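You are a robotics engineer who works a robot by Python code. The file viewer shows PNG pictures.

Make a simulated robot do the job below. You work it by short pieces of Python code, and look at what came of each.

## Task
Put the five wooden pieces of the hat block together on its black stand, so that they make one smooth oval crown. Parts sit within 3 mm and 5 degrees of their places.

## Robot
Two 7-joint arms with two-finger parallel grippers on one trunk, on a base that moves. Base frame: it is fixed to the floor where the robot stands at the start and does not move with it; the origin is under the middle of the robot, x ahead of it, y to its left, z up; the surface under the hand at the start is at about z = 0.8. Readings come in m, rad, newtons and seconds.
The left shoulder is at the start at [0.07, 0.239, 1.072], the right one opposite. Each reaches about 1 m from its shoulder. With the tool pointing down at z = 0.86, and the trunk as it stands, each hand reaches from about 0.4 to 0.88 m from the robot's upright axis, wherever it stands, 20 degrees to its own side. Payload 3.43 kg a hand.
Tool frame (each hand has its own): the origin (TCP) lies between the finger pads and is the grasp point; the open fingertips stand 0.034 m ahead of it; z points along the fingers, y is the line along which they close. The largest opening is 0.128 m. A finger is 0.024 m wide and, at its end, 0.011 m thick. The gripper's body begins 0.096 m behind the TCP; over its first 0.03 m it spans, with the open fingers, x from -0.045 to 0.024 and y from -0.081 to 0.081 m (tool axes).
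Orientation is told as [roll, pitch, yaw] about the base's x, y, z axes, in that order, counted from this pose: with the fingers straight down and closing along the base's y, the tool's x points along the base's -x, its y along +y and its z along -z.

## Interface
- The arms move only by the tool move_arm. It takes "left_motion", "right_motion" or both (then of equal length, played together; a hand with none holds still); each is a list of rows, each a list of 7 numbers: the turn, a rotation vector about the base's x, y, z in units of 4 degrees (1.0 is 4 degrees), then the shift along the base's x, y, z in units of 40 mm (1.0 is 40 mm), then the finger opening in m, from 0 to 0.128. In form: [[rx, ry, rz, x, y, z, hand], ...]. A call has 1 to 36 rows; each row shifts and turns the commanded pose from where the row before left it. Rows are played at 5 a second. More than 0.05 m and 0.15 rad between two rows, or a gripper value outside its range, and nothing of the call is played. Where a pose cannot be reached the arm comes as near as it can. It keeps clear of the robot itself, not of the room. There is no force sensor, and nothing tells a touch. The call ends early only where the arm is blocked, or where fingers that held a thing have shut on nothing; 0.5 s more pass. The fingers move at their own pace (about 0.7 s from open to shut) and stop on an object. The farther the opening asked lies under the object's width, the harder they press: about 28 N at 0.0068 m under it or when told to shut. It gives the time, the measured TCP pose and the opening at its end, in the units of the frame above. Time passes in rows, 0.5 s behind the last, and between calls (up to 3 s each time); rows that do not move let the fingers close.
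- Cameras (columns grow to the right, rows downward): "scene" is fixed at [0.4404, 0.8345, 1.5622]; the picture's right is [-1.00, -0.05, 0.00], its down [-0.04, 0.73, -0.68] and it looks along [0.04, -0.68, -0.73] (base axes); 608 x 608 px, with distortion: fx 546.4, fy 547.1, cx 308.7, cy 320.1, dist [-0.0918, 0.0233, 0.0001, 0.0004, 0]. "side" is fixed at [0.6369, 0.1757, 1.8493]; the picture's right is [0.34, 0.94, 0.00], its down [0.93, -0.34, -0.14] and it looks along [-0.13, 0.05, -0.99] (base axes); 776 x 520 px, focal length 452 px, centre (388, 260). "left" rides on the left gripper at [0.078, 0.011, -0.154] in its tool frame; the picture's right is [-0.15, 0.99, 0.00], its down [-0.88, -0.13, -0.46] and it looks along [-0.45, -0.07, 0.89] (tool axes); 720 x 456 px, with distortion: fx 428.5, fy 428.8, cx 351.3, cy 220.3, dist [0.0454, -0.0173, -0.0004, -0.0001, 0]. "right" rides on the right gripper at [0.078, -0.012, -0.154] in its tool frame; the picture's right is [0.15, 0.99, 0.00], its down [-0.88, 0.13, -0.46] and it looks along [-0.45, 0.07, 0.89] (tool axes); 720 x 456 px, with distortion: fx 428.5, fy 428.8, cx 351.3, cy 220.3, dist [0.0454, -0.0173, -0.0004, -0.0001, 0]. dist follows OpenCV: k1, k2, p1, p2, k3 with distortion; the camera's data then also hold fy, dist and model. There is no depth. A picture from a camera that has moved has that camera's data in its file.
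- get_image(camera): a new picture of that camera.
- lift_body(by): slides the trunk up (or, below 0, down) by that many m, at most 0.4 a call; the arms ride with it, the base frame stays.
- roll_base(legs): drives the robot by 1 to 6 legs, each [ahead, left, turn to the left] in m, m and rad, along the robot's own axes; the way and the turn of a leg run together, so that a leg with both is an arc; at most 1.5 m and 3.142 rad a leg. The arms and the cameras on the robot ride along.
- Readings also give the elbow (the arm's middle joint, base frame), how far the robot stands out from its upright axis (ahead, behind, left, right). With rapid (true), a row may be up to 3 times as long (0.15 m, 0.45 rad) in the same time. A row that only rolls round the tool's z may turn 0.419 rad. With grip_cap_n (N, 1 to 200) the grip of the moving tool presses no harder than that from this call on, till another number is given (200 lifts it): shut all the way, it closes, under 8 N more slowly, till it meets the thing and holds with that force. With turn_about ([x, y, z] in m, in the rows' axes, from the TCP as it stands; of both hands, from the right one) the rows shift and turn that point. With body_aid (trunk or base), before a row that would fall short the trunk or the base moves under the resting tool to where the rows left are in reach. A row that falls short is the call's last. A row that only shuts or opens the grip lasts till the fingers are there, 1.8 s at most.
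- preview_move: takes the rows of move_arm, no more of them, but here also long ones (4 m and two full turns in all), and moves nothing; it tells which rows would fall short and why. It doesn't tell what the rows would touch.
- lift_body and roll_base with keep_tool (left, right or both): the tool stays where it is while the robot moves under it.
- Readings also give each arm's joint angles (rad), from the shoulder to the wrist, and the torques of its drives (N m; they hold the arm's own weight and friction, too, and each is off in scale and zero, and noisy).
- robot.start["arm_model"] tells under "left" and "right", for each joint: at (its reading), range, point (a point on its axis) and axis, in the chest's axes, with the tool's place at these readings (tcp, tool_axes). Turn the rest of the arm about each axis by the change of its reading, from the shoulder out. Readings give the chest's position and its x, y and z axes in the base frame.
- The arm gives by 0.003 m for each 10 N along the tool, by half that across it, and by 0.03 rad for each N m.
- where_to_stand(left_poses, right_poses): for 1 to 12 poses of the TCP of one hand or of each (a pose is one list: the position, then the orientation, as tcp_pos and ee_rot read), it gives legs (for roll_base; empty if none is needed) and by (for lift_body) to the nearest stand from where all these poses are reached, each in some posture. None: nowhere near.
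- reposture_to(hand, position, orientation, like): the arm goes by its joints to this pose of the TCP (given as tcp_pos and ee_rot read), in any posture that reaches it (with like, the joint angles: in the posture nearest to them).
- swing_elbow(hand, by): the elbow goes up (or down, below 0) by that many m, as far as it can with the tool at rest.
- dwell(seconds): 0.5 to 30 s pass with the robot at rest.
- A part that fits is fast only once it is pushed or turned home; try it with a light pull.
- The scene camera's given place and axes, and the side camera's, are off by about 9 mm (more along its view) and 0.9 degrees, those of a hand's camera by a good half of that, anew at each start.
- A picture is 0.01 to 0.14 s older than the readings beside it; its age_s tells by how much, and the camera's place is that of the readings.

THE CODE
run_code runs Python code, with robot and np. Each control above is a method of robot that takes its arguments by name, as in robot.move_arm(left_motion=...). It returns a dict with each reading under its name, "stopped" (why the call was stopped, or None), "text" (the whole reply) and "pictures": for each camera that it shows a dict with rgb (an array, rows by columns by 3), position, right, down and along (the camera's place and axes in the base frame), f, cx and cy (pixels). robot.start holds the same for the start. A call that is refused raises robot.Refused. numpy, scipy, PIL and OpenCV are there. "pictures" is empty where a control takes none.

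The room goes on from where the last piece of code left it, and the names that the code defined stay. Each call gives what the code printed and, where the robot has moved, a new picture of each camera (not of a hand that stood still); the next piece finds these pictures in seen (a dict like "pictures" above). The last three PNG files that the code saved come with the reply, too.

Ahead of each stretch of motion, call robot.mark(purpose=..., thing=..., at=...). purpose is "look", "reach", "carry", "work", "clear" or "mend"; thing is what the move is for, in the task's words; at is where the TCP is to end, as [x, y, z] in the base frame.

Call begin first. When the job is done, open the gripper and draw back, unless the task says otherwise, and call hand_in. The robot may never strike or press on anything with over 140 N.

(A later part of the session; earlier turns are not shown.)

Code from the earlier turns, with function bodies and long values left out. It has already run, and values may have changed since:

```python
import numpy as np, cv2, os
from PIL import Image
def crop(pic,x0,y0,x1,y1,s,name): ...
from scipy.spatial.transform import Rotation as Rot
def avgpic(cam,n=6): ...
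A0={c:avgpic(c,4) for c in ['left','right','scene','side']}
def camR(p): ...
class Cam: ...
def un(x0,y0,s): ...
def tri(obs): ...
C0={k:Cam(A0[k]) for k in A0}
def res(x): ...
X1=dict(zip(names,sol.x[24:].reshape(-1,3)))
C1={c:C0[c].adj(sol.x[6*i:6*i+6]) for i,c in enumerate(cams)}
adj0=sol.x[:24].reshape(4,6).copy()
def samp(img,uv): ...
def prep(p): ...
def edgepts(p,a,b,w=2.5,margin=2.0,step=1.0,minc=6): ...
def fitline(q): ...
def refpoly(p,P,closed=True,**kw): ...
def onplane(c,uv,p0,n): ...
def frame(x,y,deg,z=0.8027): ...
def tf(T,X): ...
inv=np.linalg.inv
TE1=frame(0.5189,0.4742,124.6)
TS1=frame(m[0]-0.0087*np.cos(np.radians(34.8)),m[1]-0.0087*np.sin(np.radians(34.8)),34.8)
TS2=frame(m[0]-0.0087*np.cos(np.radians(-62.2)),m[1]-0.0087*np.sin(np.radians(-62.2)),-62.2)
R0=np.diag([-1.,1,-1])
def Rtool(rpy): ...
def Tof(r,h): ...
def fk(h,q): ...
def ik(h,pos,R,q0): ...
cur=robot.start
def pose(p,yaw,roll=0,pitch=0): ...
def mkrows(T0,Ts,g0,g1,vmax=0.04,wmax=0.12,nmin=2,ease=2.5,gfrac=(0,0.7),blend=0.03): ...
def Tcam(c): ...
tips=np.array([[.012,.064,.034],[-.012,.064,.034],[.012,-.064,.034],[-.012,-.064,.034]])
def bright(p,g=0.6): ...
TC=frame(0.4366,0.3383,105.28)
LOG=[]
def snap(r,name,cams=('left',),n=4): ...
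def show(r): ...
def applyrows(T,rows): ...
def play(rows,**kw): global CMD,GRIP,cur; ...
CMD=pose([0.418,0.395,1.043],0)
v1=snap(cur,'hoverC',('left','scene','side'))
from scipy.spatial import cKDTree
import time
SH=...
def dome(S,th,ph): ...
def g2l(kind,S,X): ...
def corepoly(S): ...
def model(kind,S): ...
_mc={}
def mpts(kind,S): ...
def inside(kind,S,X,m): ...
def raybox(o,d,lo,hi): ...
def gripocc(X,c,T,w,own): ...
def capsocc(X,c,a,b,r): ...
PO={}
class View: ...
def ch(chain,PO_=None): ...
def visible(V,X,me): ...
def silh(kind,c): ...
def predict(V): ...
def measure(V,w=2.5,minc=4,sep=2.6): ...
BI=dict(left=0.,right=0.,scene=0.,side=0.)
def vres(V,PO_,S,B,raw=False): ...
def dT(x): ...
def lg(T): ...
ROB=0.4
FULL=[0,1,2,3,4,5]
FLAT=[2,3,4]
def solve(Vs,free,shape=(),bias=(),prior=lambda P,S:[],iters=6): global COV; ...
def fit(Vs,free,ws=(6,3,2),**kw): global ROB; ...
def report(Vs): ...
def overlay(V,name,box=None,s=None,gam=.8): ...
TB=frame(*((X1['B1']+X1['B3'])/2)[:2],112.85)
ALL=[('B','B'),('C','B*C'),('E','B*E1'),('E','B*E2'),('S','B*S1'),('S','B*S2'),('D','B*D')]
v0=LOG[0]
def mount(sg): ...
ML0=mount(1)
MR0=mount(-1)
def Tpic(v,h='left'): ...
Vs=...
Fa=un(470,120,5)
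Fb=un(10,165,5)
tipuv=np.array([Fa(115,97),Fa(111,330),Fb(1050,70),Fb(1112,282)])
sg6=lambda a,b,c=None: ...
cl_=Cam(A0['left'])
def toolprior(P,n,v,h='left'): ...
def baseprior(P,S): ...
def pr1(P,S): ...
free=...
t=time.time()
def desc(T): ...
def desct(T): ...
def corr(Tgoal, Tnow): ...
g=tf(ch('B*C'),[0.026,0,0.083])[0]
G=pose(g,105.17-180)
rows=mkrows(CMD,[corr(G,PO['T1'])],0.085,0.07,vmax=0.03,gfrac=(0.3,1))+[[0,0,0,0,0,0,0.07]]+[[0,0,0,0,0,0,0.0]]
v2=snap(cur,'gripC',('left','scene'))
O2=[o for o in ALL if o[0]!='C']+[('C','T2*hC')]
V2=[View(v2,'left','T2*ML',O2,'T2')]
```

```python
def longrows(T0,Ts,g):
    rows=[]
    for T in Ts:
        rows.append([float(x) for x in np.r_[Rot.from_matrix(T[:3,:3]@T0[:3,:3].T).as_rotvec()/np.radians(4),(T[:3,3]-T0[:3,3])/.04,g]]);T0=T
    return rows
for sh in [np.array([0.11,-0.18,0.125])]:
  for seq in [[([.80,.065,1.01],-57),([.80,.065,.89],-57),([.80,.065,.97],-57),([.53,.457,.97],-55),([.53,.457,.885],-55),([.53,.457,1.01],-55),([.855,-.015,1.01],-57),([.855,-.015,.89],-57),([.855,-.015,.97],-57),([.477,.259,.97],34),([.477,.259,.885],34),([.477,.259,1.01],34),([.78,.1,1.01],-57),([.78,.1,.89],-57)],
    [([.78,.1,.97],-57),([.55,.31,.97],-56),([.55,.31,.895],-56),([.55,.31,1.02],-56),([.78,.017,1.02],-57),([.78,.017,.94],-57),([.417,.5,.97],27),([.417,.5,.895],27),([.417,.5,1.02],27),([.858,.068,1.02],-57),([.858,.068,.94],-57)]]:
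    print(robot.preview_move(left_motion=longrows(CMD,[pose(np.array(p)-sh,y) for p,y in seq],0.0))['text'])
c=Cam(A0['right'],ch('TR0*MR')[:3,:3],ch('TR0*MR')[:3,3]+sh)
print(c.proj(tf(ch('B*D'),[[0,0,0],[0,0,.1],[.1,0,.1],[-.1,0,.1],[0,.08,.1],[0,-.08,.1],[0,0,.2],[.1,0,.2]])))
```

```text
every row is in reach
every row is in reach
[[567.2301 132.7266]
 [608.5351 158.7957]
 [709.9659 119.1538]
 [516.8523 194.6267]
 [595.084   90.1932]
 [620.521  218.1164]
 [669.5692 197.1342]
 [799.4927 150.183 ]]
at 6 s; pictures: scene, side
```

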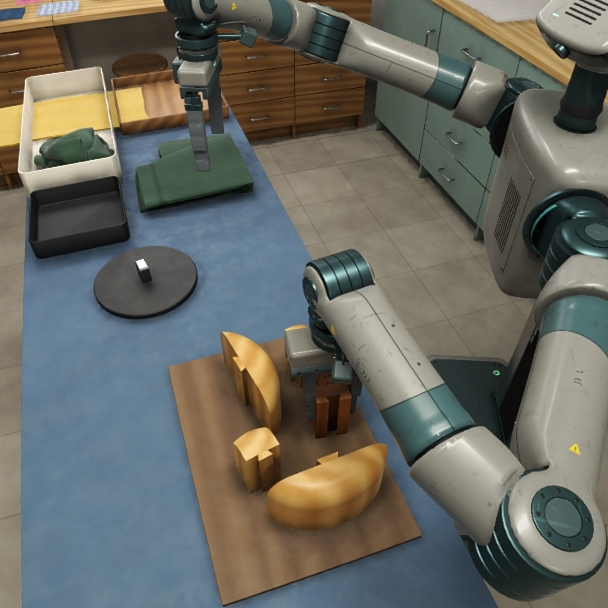

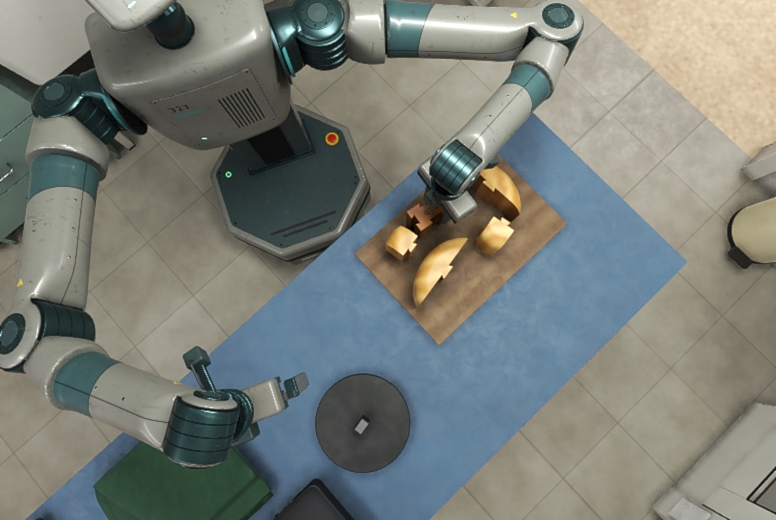

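```python
robot.mark(purpose='carry',thing='middle piece of the hat block',at=[0.803,0.065,0.893])
cur=robot.lift_body(by=0.125);CMD[2,3]+=0.125;show(cur)
v3=snap(cur,'liftC',('left','scene','right'))
PO['T3']=Tpic(v3);PO['hC3']=PO['hC'].copy();PO['TR3']=Tpic(v3,'right')
O3=[o for o in ALL if o[0]!='C']+[('C','T3*hC3')]
V3=[View(v3,'left','T3*ML',O3,'T3'),View(v3,'right','TR3*MR',O3,'T3')]
print(fit(V3,dict(T3=FULL,hC3=FULL,TR3=FULL),ws=(6,3,1.5),prior=lambda P,S:[toolprior(P,'T3',v3),toolprior(P,'TR3',v3,'right')]));report(V3)
print(desct(PO['T3']),desct(v3['TL']),desct(Tpic(v3)),sep='\n');print(desc(ch('T3*hC3')));print(lg(inv(PO['hC'])@PO['hC3']))
```

```text
stopped None clock 8.3
left_tcp_pos [0.4281, 0.3675, 1.0111]
left_ee_rot [-0.002, -0.002, -1.307]
left_gripper_width 0.0518
left_joint angles [1.545, 1.265, -1.363, 2.307, 1.688, -1.709, -0.257]
left_joint torques [10.58, 1.02, 12.86, -1.09, 0.04, 0.08, 0.13]
chest position [0.0054, 0.0019, 1.1959]
robot x, y, heading [0.0, -0.0044, -0.001]
(np.float64(57.20061433926868), 1236)
liftC left [('B', 140, 0.16), ('E1', 102, 0.16), ('E2', 9, 0.12), ('S1', 160, 0.1), ('hC3', 374, 0.16)]
liftC right [('B', 135, 0.16), ('S1', 89, 0.32), ('D', 203, 0.23)]
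[ 428.95  367.52 1011.27   -0.11   -0.09  -74.89]
[ 428.1   367.5  1011.1    -0.11   -0.11  -74.89]
[ 428.65  366.36 1011.87   -0.17   -0.1   -74.93]
[435.9  340.9  928.49   0.16   0.13 105.17]
[ 0.0001  0.0003 -0.0002 -0.      0.     -0.    ]
at 8 s; pictures: scene, right, left, side
```

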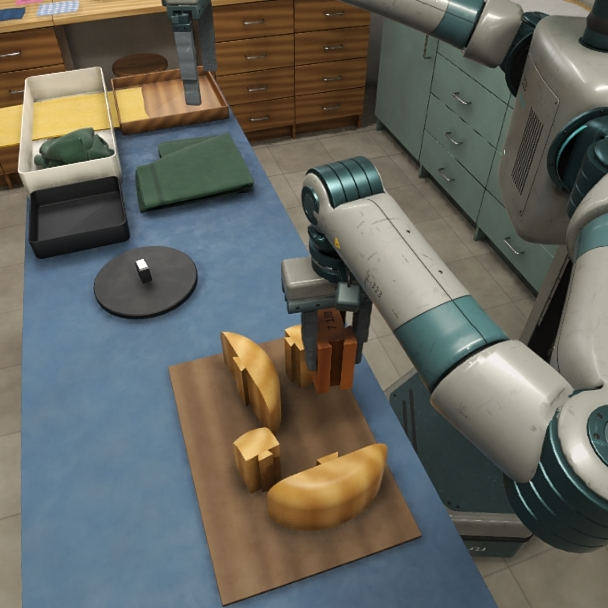

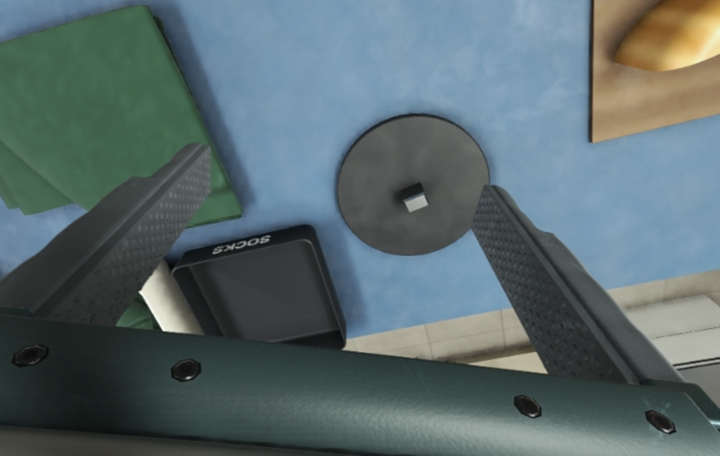

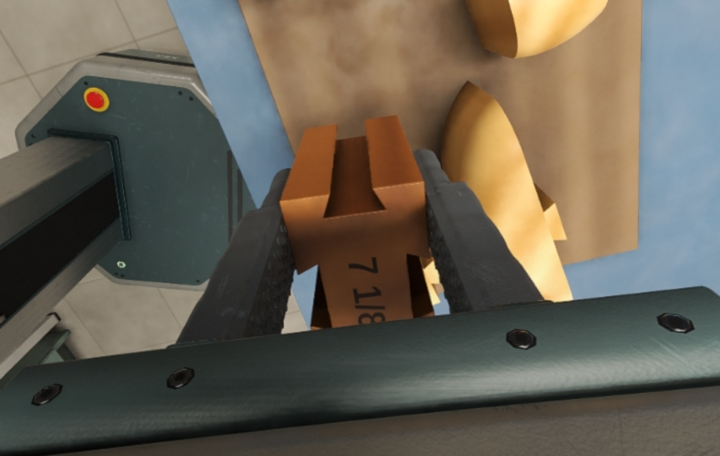

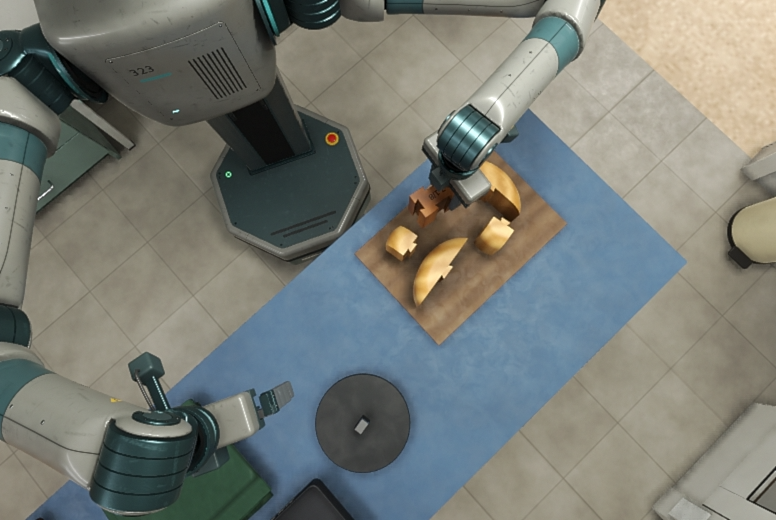

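```python
cur=robot.roll_base(legs=[[0.11,-0.18,0.0]]);show(cur);print(cur['right_tcp_pos'],cur['right_ee_rot'])
v4=snap(cur,'rolled',('left','scene','right','side'))
PO['T4']=Tpic(v4);PO['hC4']=PO['hC3'].copy();PO['TR4']=Tpic(v4,'right')
O4=[o for o in ALL if o[0]!='C']+[('C','T4*hC4')]
V4=[View(v4,'left','T4*ML',O4,'T4'),View(v4,'right','TR4*MR',O4,'T4'),View(v4,'scene','scene',O4,'T4'),View(v4,'side','side',O4,'T4')]
print(fit(V4,dict(T4=FULL,hC4=FULL,TR4=FULL),ws=(10,6,3,1.5),prior=lambda P,S:[toolprior(P,'T4',v4)*.3,toolprior(P,'TR4',v4,'right')*.3]));report(V4)
print(desct(PO['T4']),desct(v4['TL']),desct(Tpic(v4)),desct(PO['TR4']),desct(v4['TR']),sep='\n');print(desc(ch('T4*hC4')));print(lg(inv(PO['hC'])@PO['hC4']))
overlay(V4[0],'a.png');overlay(V4[1],'b.png')
```

```text
stopped None clock 10.8
left_tcp_pos [0.5398, 0.1872, 1.013]
left_ee_rot [0.0, -0.001, -1.303]
left_gripper_width 0.0518
left_joint angles [1.546, 1.264, -1.361, 2.311, 1.686, -1.712, -0.25]
left_joint torques [9.82, 0.27, 12.68, -1.22, -0.01, 0.15, 0.14]
chest position [0.1179, -0.179, 1.1963]
robot x, y, heading [0.1141, -0.1797, 0.007]
[0.788, -0.2454, 1.2046] [-0.001, 0.002, 0.002]
(np.float64(144.22521921668908), 3260)
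rolled left [('B', 191, 0.25), ('E2', 73, 0.12), ('S1', 76, 0.4), ('D', 147, 0.26), ('hC4', 391, 0.13)]
rolled right [('D', 435, 0.27)]
rolled scene [('B', 453, 0.18), ('E1', 140, 0.17), ('E2', 141, 0.23), ('S1', 200, 0.2), ('S2', 152, 0.15), ('D', 246, 0.35), ('hC4', 141, 0.2)]
rolled side [('B', 178, 0.22), ('E1', 29, 0.14), ('S1', 34, 0.06), ('S2', 82, 0.18), ('D', 127, 0.35)]
[ 540.29  188.84 1012.3     0.12    0.01  -74.82]
[ 539.8   187.2  1013.      0.     -0.06  -74.66]
[ 540.17  188.33 1011.66    0.02    0.1   -74.68]
[ 785.85 -247.01 1201.81   -0.04   -0.22    0.29]
[ 788.   -245.4  1204.6    -0.06    0.11    0.11]
[547.59 162.39 929.43  -0.09   0.05 105.25]
[-0.0001  0.0006  0.     -0.0001  0.     -0.0001]
at 11 s; pictures: scene, right, left, side, a.png, b.png
```

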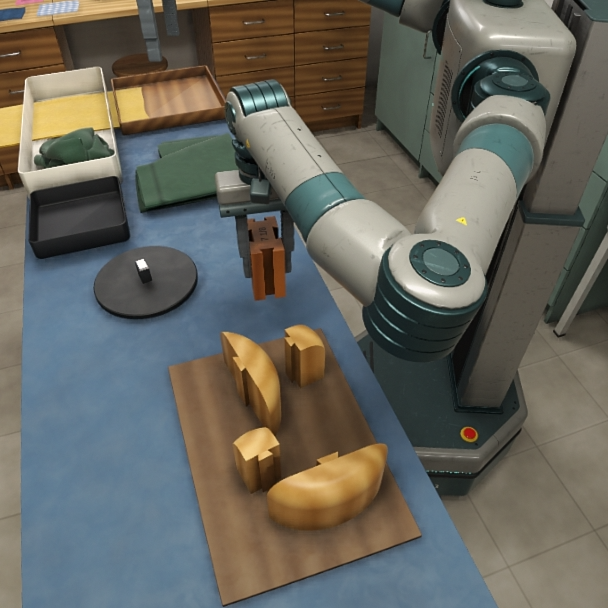

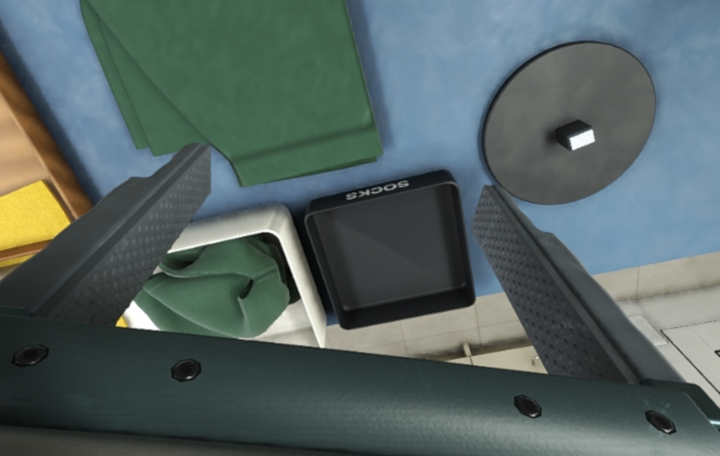

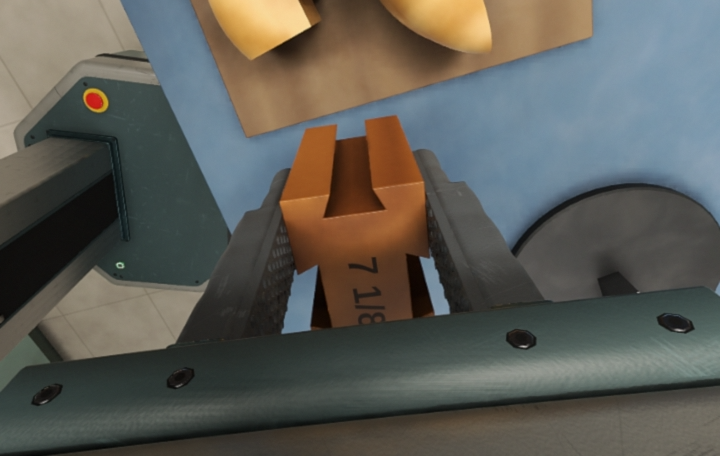

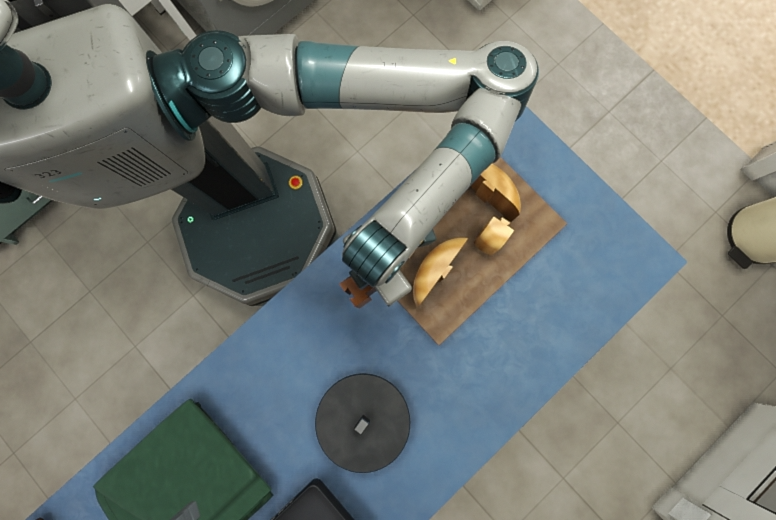

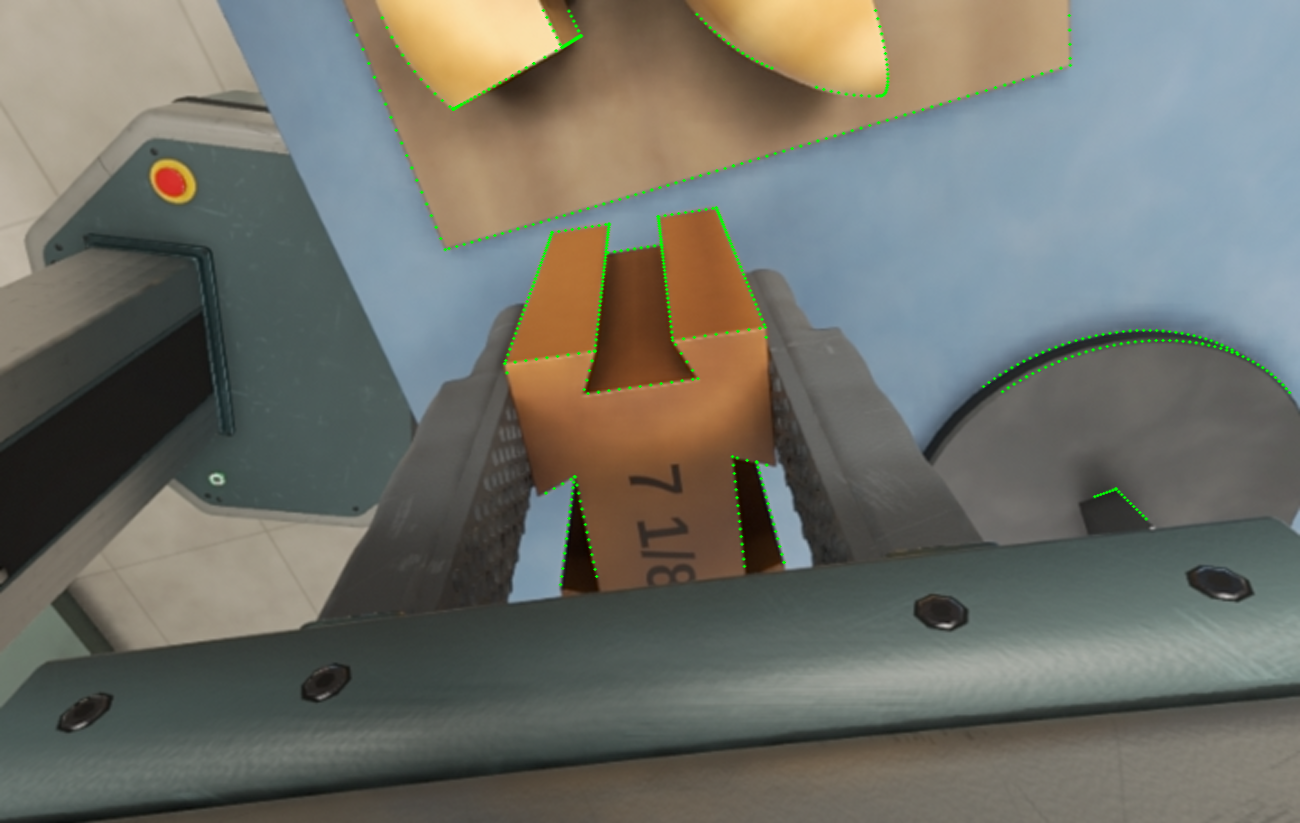

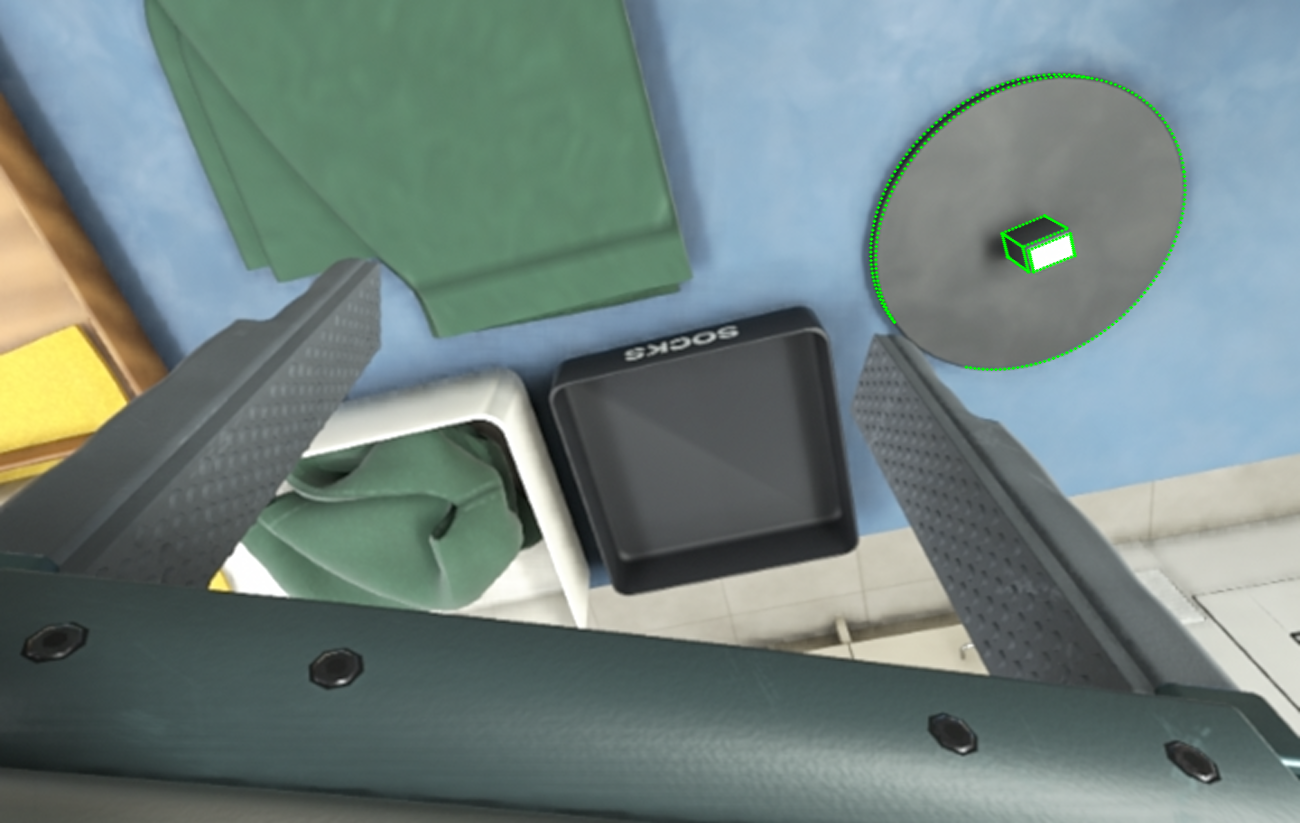

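```python
VA=Vs+V2+V3+V4
TP=[('T0',v0,'left'),('T1',v1,'left'),('T2',v2,'left'),('T3',v3,'left'),('T4',v4,'left'),('TR0',v0,'right'),('TR3',v3,'right'),('TR4',v4,'right')]
def prA(P,S): return baseprior(P,S)+[toolprior(P,*a) for a in TP]+[P['hC'][1,3]/.0003]
freeA=dict(free,T2=FULL,T3=FULL,T4=FULL,TR3=FULL,TR4=FULL,hC=FULL,hC3=FULL,hC4=FULL)
t=time.time();print(fit(VA,freeA,ws=(2,1.5),shape=list(SH),bias=list(BI),prior=prA,iters=8),time.time()-t)
report(VA);print({k:round(float(v)*1000,2) for k,v in SH.items()},BI)
for k,c in ALL: print(c,desc(ch(c)))
print('ML',lg(inv(ML0)@PO['ML']),'MR',lg(inv(MR0)@PO['MR']))
for n,v,h in TP: print(n,desct(PO[n])-desct(Tof(v['r'],h)),desct(PO[n])-desct(Tpic(v,h)))
def tile(items,name,size=600):
    ims=[]
    for V,X,r in items:
        u=V.C().proj(X)[0].astype(int);h,w=V.p['rgb'].shape[:2];x=int(np.clip(u[0],r,w-r));y=int(np.clip(u[1],r,h-r))
        overlay(V,'/tmp/t.jpg',(x-r,y-r,x+r,y+r),size/(2*r));ims.append(cv2.resize(np.array(Image.open('/tmp/t.jpg')),(size,size)))
    if len(ims)%2: ims.append(ims[0]*0)
    Image.fromarray(np.vstack([np.hstack(ims[i:i+2]) for i in range(0,len(ims),2)])).save(name)
pg=tf(ch('B*D'),[0,0,.02])
tile([(Vs[2],pg,30),(V3[1],pg,25),(V4[1],pg,28),(V4[2],pg,18),(V4[3],pg,14),(V4[0],pg,30)],'a.png',500)
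```

```text
(np.float64(431.9362680262209), 10234) 7.337918519973755
start left [('B', 276, 0.32), ('C', 467, 0.1), ('E1', 216, 0.11), ('E2', 57, 0.18), ('S1', 220, 0.13), ('S2', 287, 0.1)]
hoverC left [('B', 165, 0.29), ('C', 443, 0.17), ('E1', 95, 0.16), ('E2', 158, 0.13), ('S1', 101, 0.1)]
start right [('B', 106, 0.25), ('S1', 50, 0.41), ('D', 388, 0.31)]
hoverC scene [('B', 392, 0.15), ('C', 151, 0.15), ('E1', 137, 0.17), ('E2', 1, 0.06), ('S1', 199, 0.21), ('S2', 145, 0.17), ('D', 245, 0.26)]
start side [('B', 248, 0.27), ('C', 59, 0.11), ('E1', 29, 0.14), ('E2', 41, 0.21), ('S1', 101, 0.13), ('S2', 71, 0.15), ('D', 130, 0.28)]
gripC left [('B', 42, 0.49), ('E1', 122, 0.15), ('E2', 4, 0.15), ('S1', 128, 0.11), ('hC', 374, 0.14)]
liftC left [('B', 139, 0.13), ('E1', 102, 0.14), ('E2', 8, 0.14), ('S1', 162, 0.09), ('hC3', 377, 0.15)]
liftC right [('B', 135, 0.22), ('S1', 90, 0.29), ('D', 186, 0.26)]
rolled left [('B', 191, 0.22), ('E2', 72, 0.1), ('S1', 76, 0.16), ('D', 147, 0.21), ('hC4', 390, 0.12)]
rolled right [('D', 429, 0.29)]
rolled scene [('B', 453, 0.14), ('E1', 141, 0.16), ('E2', 141, 0.23), ('S1', 200, 0.21), ('S2', 151, 0.15), ('D', 246, 0.3), ('hC4', 142, 0.2)]
rolled side [('B', 178, 0.22), ('E1', 29, 0.17), ('S1', 33, 0.05), ('S2', 81, 0.19), ('D', 130, 0.28)]
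{'H': 100.29, 'cl': 44.87, 'cw': 25.84, 'sd': 8.98, 'sn': 7.73, 'sh': 11.67, 'dl': 4.99, 'tn': 7.27, 'th': 10.78, 'td': 8.78, 'ew': 25.8, 'a': 97.63, 'b': 75.82, 'rh': 30.56, 'rv': 32.53, 'bl': 209.83, 'bw': 144.56, 'R': 105.18, 'pl': 14.71, 'pw': 9.62, 'ph': 38.4, 'pc': 1.06, 'pz': 5.61, 'dt': 12.76} {'left': np.float64(0.23667256508733583), 'right': np.float64(-0.41296618496425186), 'scene': np.float64(0.14720288993150485), 'side': np.float64(0.29707638941506426)}
B [503.34 399.01 804.08   0.     0.   112.79]
B*C [434.71 339.72 804.08   0.     0.   105.22]
B*E1 [517.04 475.68 804.08   0.     0.   124.61]
B*E2 [493.82 270.6  804.08   0.     0.    33.61]
B*S1 [568.04 321.42 804.08   0.     0.    33.64]
B*S2 [425.59 482.18 804.08   0.     0.   -63.06]
B*D [818.76  42.07 809.62   0.     0.   123.75]
ML [ 0.0074  0.0007  0.0015 -0.0024  0.0039 -0.002 ] MR [-0.0126  0.0017 -0.0019  0.002  -0.005  -0.0025]
T0 [-0.76 -2.22  0.13  0.08 -0.01  0.  ] [-1.23  1.16 -0.36  0.    0.    0.  ]
T1 [ 0.96 -0.57 -0.08 -0.06  0.06  0.05] [-0.47  0.39 -0.31 -0.03  0.06  0.03]
T2 [ 0.54 -0.31  0.88 -0.01  0.    0.04] [ 1.01  0.89  0.61 -0.02  0.01  0.04]
T3 [ 0.32 -0.3   0.11 -0.03  0.01  0.01] [-0.23  0.84 -0.66  0.03  0.    0.05]
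T4 [ 0.48  0.8  -0.91  0.11  0.07 -0.08] [ 0.11 -0.33  0.43  0.09 -0.09 -0.06]
TR0 [-0.79  0.4   0.36  0.05 -0.12 -0.04] [ 0.    0.07  0.35  0.03 -0.15 -0.09]
TR3 [-0.86  0.29 -0.79 -0.03  0.08  0.03] [ 0.35  0.96  0.34  0.   -0.04  0.11]
TR4 [-0.35 -1.76 -0.36 -0.02  0.    0.06] [-0.07  0.34  0.03  0.03 -0.09 -0.04]
at 11 s; pictures: a.png
```

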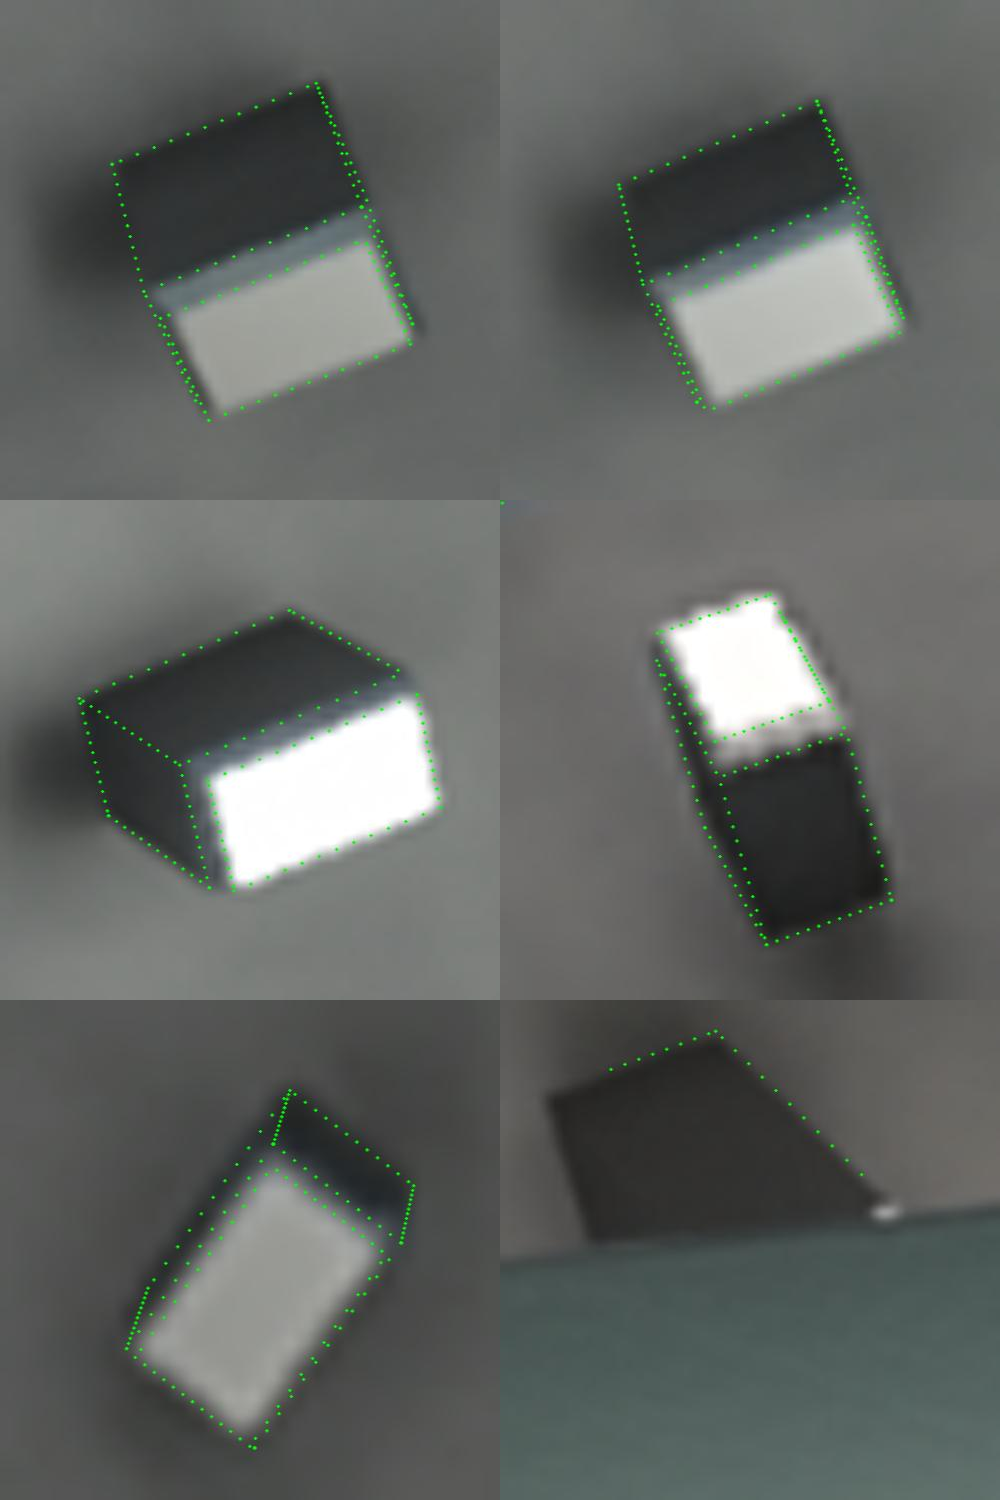

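```python
def up(T,dz):
    T=T.copy();T[2,3]+=dz;return T
CMD=PO['T4'].copy()
GC=ch('B*D')@inv(PO['hC4'])
W1=up(GC,0.085);W1[:2,3]+=[-0.03,0.015]
rows=mkrows(CMD,[W1,up(GC,0.052)],0,0)
play(rows)
v5=snap(cur,'overPeg',('left','scene','right','side'))
PO['T5']=Tpic(v5);PO['hC5']=PO['hC4'].copy();PO['TR5']=PO['TR4'].copy()
print(cur['right_tcp_pos'])
O5=[o for o in ALL if o[0]!='C']+[('C','T5*hC5')]
V5=[View(v5,'left','T5*ML',O5,'T5'),View(v5,'right','TR5*MR',O5,'T5'),View(v5,'scene','scene',O5,'T5'),View(v5,'side','side',O5,'T5')]
print(fit(V5,dict(T5=FULL,hC5=FULL,TR5=FULL),ws=(6,3,1.5),prior=lambda P,S:[toolprior(P,'T5',v5),toolprior(P,'TR5',v5,'right')]));report(V5)
print(desct(PO['T5']),desct(v5['TL']),desct(Tpic(v5)),desct(PO['TR5']),desct(v5['TR']),sep='\n');print('rel',desc(inv(ch('B*D'))@ch('T5*hC5')));print(lg(inv(PO['hC'])@PO['hC5']))
tile([(V5[0],pg,220),(V5[1],pg,110),(V5[2],pg,70),(V5[3],pg,60)],'a.png',700)
```

```text
stopped None clock 13.2
left_tcp_pos [0.8011, 0.0636, 0.9453]
left_ee_rot [-0.001, 0.002, -0.982]
left_gripper_width 0.0518
left_joint angles [1.482, 0.634, -1.454, 1.473, 1.489, -1.627, -0.152]
left_joint torques [19.64, 0.98, 15.02, 0.55, -0.14, 0.21, 0.02]
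chest position [0.1202, -0.1784, 1.1967]
robot x, y, heading [0.114, -0.1796, 0.007]
cmd [0.8036 0.0649 0.9446] [ 0.0003  0.0007 -0.9836]
[0.7877, -0.2473, 1.2034]
(np.float64(172.35449131599637), 2971)
overPeg left [('D', 199, 0.25), ('hC5', 386, 0.15)]
overPeg right [('D', 293, 0.28), ('hC5', 279, 0.23)]
overPeg scene [('B', 452, 0.12), ('E1', 130, 0.17), ('E2', 142, 0.25), ('S1', 194, 0.2), ('S2', 145, 0.15), ('D', 206, 0.33), ('hC5', 124, 0.21)]
overPeg side [('B', 221, 0.18), ('E1', 21, 0.16), ('E2', 9, 1.47), ('S2', 144, 0.19), ('D', 2, 1.05)]
[803.09  62.53 943.86   0.33   0.07 -56.46]
[801.1   63.6  945.3   -0.06   0.11 -56.26]
[804.17  62.3  944.73   0.08   0.26 -56.48]
[ 789.34 -248.16 1203.3    -0.02    0.22    0.23]
[ 787.7  -247.3  1203.4    -0.06    0.11    0.11]
rel [-1.44  1.29 51.23 -0.34 -0.13 -0.15]
[-0.0007 -0.0012 -0.0006  0.0001  0.     -0.0001]
at 13 s; pictures: scene, left, side, a.png
```

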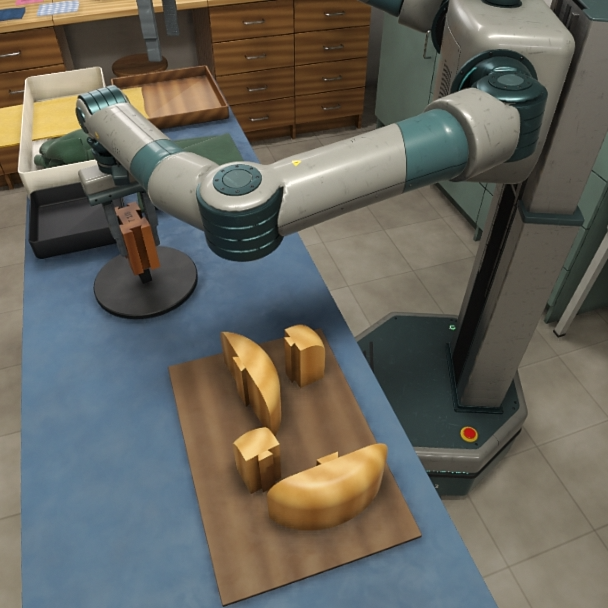

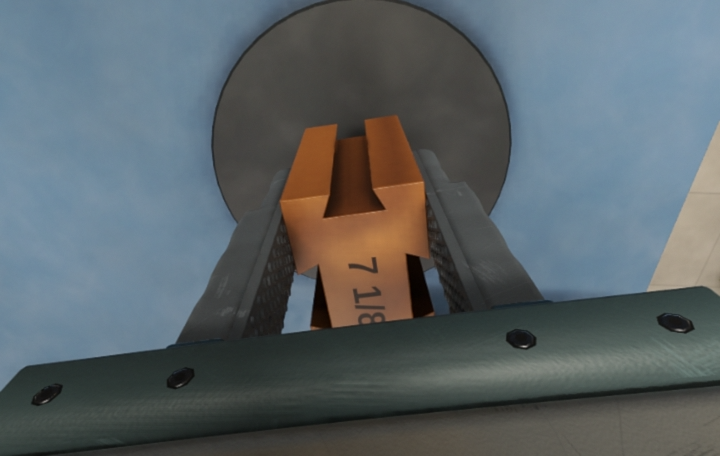

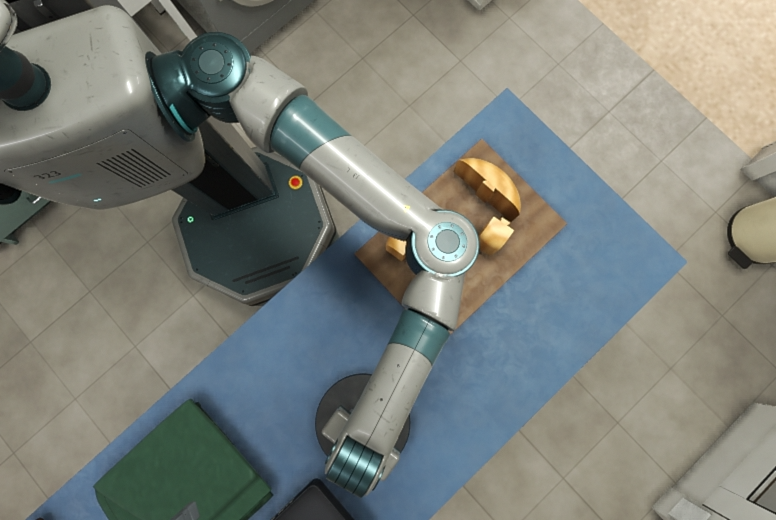

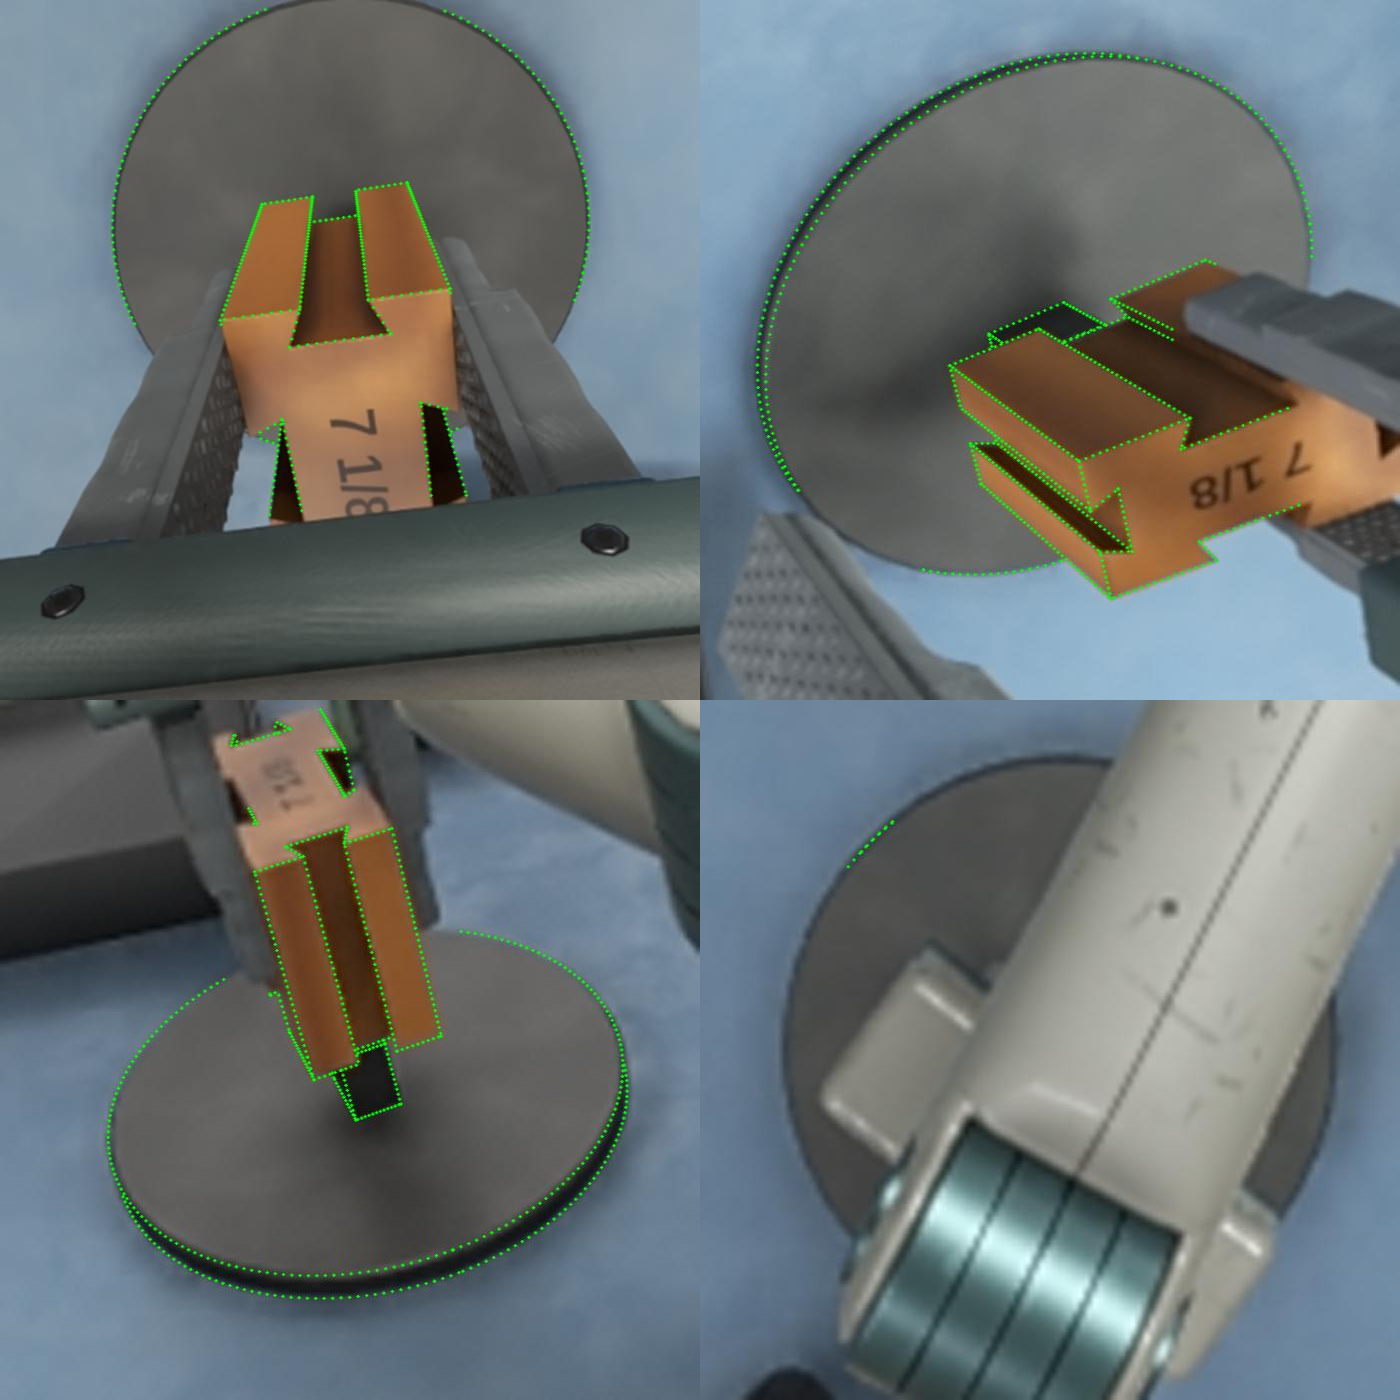

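```python
VA=Vs+V2+V3+V4+V5[:3];TP+=[('T5',v5,'left'),('TR5',v5,'right')];freeA.update(T5=FULL,hC5=FULL,TR5=FULL)
def prA(P,S): return baseprior(P,S)+[toolprior(P,*a)*np.tile([2,2,2,1.3,1.3,1.2],2) for a in TP]+[P['hC'][1,3]/.0003]
print(fit(VA,freeA,ws=(2,1.5),shape=list(SH),bias=list(BI),prior=prA,iters=8))
report(V5);print({k:round(float(v)*1000,2) for k,v in SH.items()},BI)
print(desc(ch('B*D')),desc(PO['B']));print('rel',desc(inv(ch('B*D'))@ch('T5*hC5')))
for n,v,h in TP: print(n,desct(PO[n])-desct(Tof(v['r'],h)),desct(PO[n])-desct(Tpic(v,h)))
crop(bright(v5['left']),200,0,520,230,4,'a.png')
```

```text
(np.float64(449.0362214480401), 12456)
overPeg left [('D', 201, 0.17), ('hC5', 387, 0.13)]
overPeg right [('D', 214, 0.1), ('hC5', 276, 0.15)]
overPeg scene [('B', 452, 0.12), ('E1', 131, 0.16), ('E2', 141, 0.26), ('S1', 195, 0.18), ('S2', 148, 0.15), ('D', 194, 0.18), ('hC5', 124, 0.15)]
overPeg side [('B', 221, 0.2), ('E1', 21, 0.14), ('E2', 9, 1.51), ('S2', 144, 0.18), ('D', 2, 0.2)]
{'H': 100.1, 'cl': 44.9, 'cw': 25.86, 'sd': 9.0, 'sn': 7.74, 'sh': 11.67, 'dl': 4.98, 'tn': 7.28, 'th': 10.79, 'td': 8.77, 'ew': 25.81, 'a': 97.72, 'b': 75.88, 'rh': 30.5, 'rv': 32.54, 'bl': 209.85, 'bw': 144.53, 'R': 105.98, 'pl': 15.17, 'pw': 9.78, 'ph': 39.91, 'pc': 1.65, 'pz': 4.23, 'dt': 10.32} {'left': np.float64(0.23305162211226998), 'right': np.float64(0.44592485398815246), 'scene': np.float64(0.13626439255235734), 'side': np.float64(0.3300731921949724)}
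[817.59  41.97 809.24   0.     0.   123.1 ] [503.16 399.18 804.4    0.     0.   112.74]
rel [-0.96  0.83 52.72 -0.13 -0.34  0.57]
T0 [-0.67 -2.03  0.18  0.06 -0.02 -0.01] [-1.14  1.35 -0.31 -0.02 -0.01 -0.01]
T1 [ 0.88 -0.56 -0.11 -0.08  0.02  0.03] [-0.55  0.4  -0.34 -0.05  0.02  0.01]
T2 [ 0.47 -0.31  0.83  0.   -0.02  0.02] [ 0.94  0.89  0.56 -0.01 -0.01  0.02]
T3 [ 0.27 -0.36  0.07 -0.05  0.01  0.  ] [-0.28  0.78 -0.7   0.01  0.    0.04]
T4 [ 0.38  0.65 -0.82  0.06  0.06 -0.04] [ 0.01 -0.48  0.52  0.04 -0.1  -0.02]
TR0 [-0.26  0.27  0.19  0.04 -0.01  0.  ] [ 0.53 -0.06  0.18  0.02 -0.04 -0.05]
TR3 [-0.73 -0.11 -1.02 -0.01  0.07 -0.03] [ 0.48  0.56  0.11  0.02 -0.05  0.05]
TR4 [-0.34 -1.25 -0.29 -0.02  0.05  0.05] [-0.06  0.85  0.1   0.03 -0.04 -0.05]
T5 [ 1.38 -0.66 -0.32  0.12  0.11 -0.11] [-1.69  0.64  0.25 -0.02 -0.04  0.11]
TR5 [ 0.19  0.16  0.24 -0.01  0.03  0.06] [-0.45 -0.28  0.51 -0.03 -0.05 -0.02]
at 13 s; pictures: a.png
```

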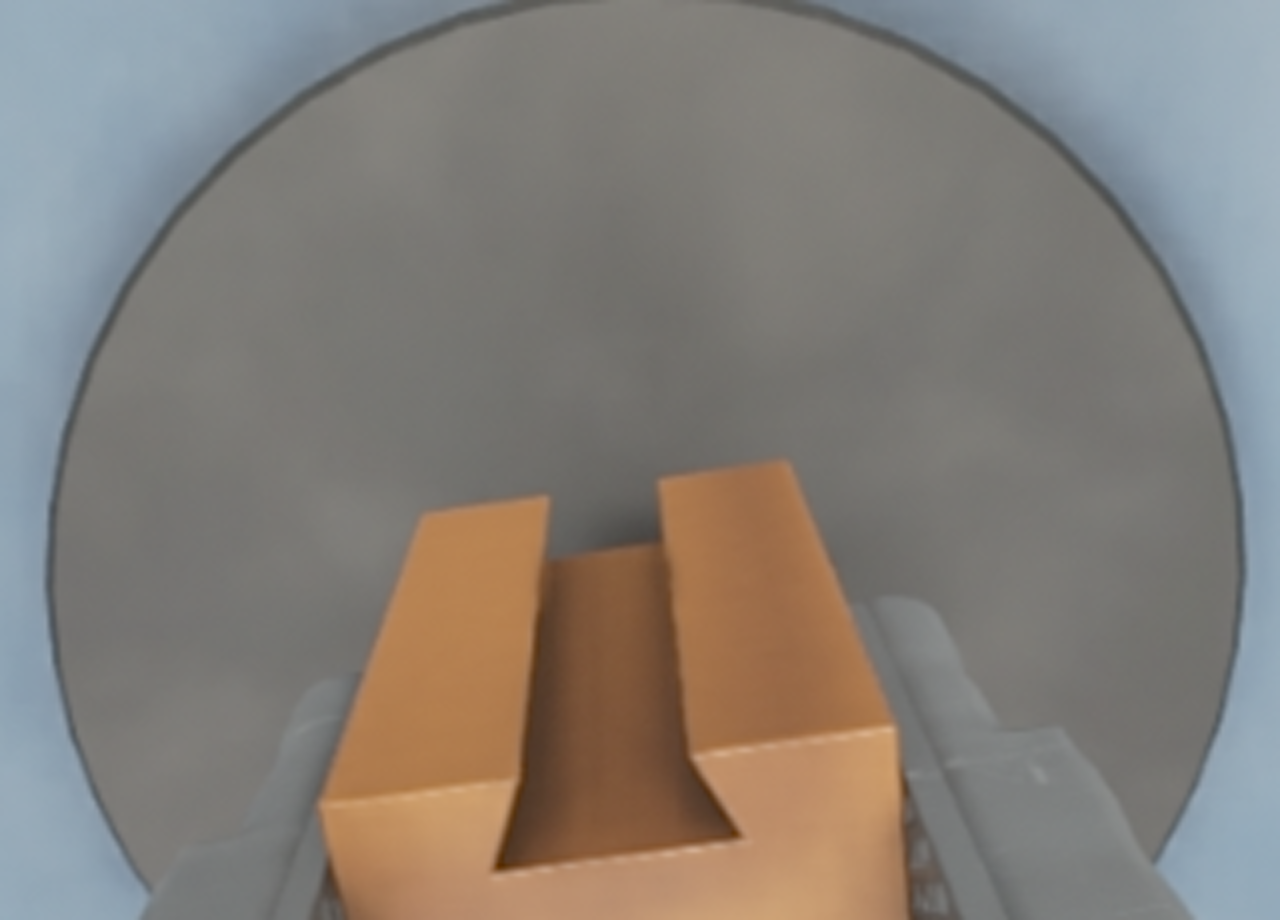

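```python
_model0=model
SH['dc']=0.001
def model(kind,S):
    E,Wt=_model0(kind,S)
    if kind=='D': E[0]=E[0]-[0,0,S['dc']]
    return E,Wt
_in0=inside
def inside(kind,S,X,m):
    a=_in0(kind,S,X,m)
    if kind=='D': a&=~((X[...,2]>-S['dc']-m)&(np.hypot(X[...,0],X[...,1])>S['R']-0.004))
    return a
for i in range(2):
    print(fit(VA,freeA,ws=(1.5,1.5),shape=list(SH),bias=list(BI),prior=prA,iters=10))
    print(desc(ch('B*D')),desc(PO['B']));print('rel',desc(inv(ch('B*D'))@ch('T5*hC5')))
report(VA);print({k:round(float(v)*1000,2) for k,v in SH.items()},BI)
tile([(Vs[2],pg,30),(V3[1],pg,25),(V4[1],pg,28),(V4[2],pg,18)],'a.png',500)
```

```text
(np.float64(434.8565273314897), 12400)
[817.64  41.87 810.8    0.     0.   123.29] [503.18 399.17 804.31   0.     0.   112.73]
rel [-0.89  0.83 51.14 -0.13 -0.33  0.38]
(np.float64(434.8820632119567), 12396)
[817.64  41.87 810.81   0.     0.   123.31] [503.18 399.17 804.31   0.     0.   112.73]
rel [-0.89  0.83 51.12 -0.13 -0.33  0.36]
start left [('B', 276, 0.44), ('C', 467, 0.1), ('E1', 218, 0.11), ('E2', 58, 0.2), ('S1', 221, 0.12), ('S2', 287, 0.1)]
hoverC left [('B', 166, 0.37), ('C', 443, 0.18), ('E1', 95, 0.16), ('E2', 157, 0.13), ('S1', 101, 0.09)]
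start right [('B', 106, 0.1), ('S1', 50, 0.25), ('D', 290, 0.15)]
hoverC scene [('B', 391, 0.14), ('C', 147, 0.16), ('E1', 137, 0.16), ('E2', 1, 0.06), ('S1', 201, 0.19), ('S2', 145, 0.16), ('D', 224, 0.16)]
start side [('B', 249, 0.28), ('C', 56, 0.09), ('E1', 29, 0.14), ('E2', 40, 0.25), ('S1', 101, 0.15), ('S2', 71, 0.13), ('D', 127, 0.15)]
gripC left [('B', 41, 0.58), ('E1', 122, 0.14), ('E2', 3, 0.11), ('S1', 128, 0.11), ('hC', 375, 0.14)]
liftC left [('B', 139, 0.12), ('E1', 102, 0.16), ('E2', 8, 0.14), ('S1', 162, 0.09), ('hC3', 378, 0.15)]
liftC right [('B', 135, 0.08), ('S1', 90, 0.18), ('D', 113, 0.2)]
rolled left [('B', 191, 0.22), ('E2', 70, 0.1), ('S1', 77, 0.15), ('D', 166, 0.13), ('hC4', 391, 0.12)]
rolled right [('D', 323, 0.12)]
rolled scene [('B', 452, 0.12), ('E1', 141, 0.16), ('E2', 140, 0.22), ('S1', 203, 0.18), ('S2', 151, 0.14), ('D', 223, 0.17), ('hC4', 148, 0.21)]
rolled side [('B', 178, 0.23), ('E1', 29, 0.16), ('S1', 33, 0.05), ('S2', 83, 0.16), ('D', 128, 0.14)]
overPeg left [('D', 201, 0.17), ('hC5', 386, 0.13)]
overPeg right [('D', 195, 0.1), ('hC5', 277, 0.15)]
overPeg scene [('B', 452, 0.12), ('E1', 131, 0.17), ('E2', 140, 0.27), ('S1', 195, 0.18), ('S2', 148, 0.15), ('D', 188, 0.18), ('hC5', 124, 0.16)]
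{'H': 100.12, 'cl': 44.91, 'cw': 25.86, 'sd': 9.0, 'sn': 7.74, 'sh': 11.67, 'dl': 4.99, 'tn': 7.29, 'th': 10.79, 'td': 8.77, 'ew': 25.81, 'a': 97.73, 'b': 75.89, 'rh': 30.5, 'rv': 32.54, 'bl': 209.87, 'bw': 144.55, 'R': 106.05, 'pl': 15.16, 'pw': 10.05, 'ph': 38.35, 'pc': 1.85, 'pz': 3.81, 'dt': 11.88, 'dc': 1.76} {'left': np.float64(0.2310626491752618), 'right': np.float64(0.41803017400370024), 'scene': np.float64(0.13741211397455583), 'side': np.float64(0.33120435931671804)}
at 13 s; pictures: a.png
```

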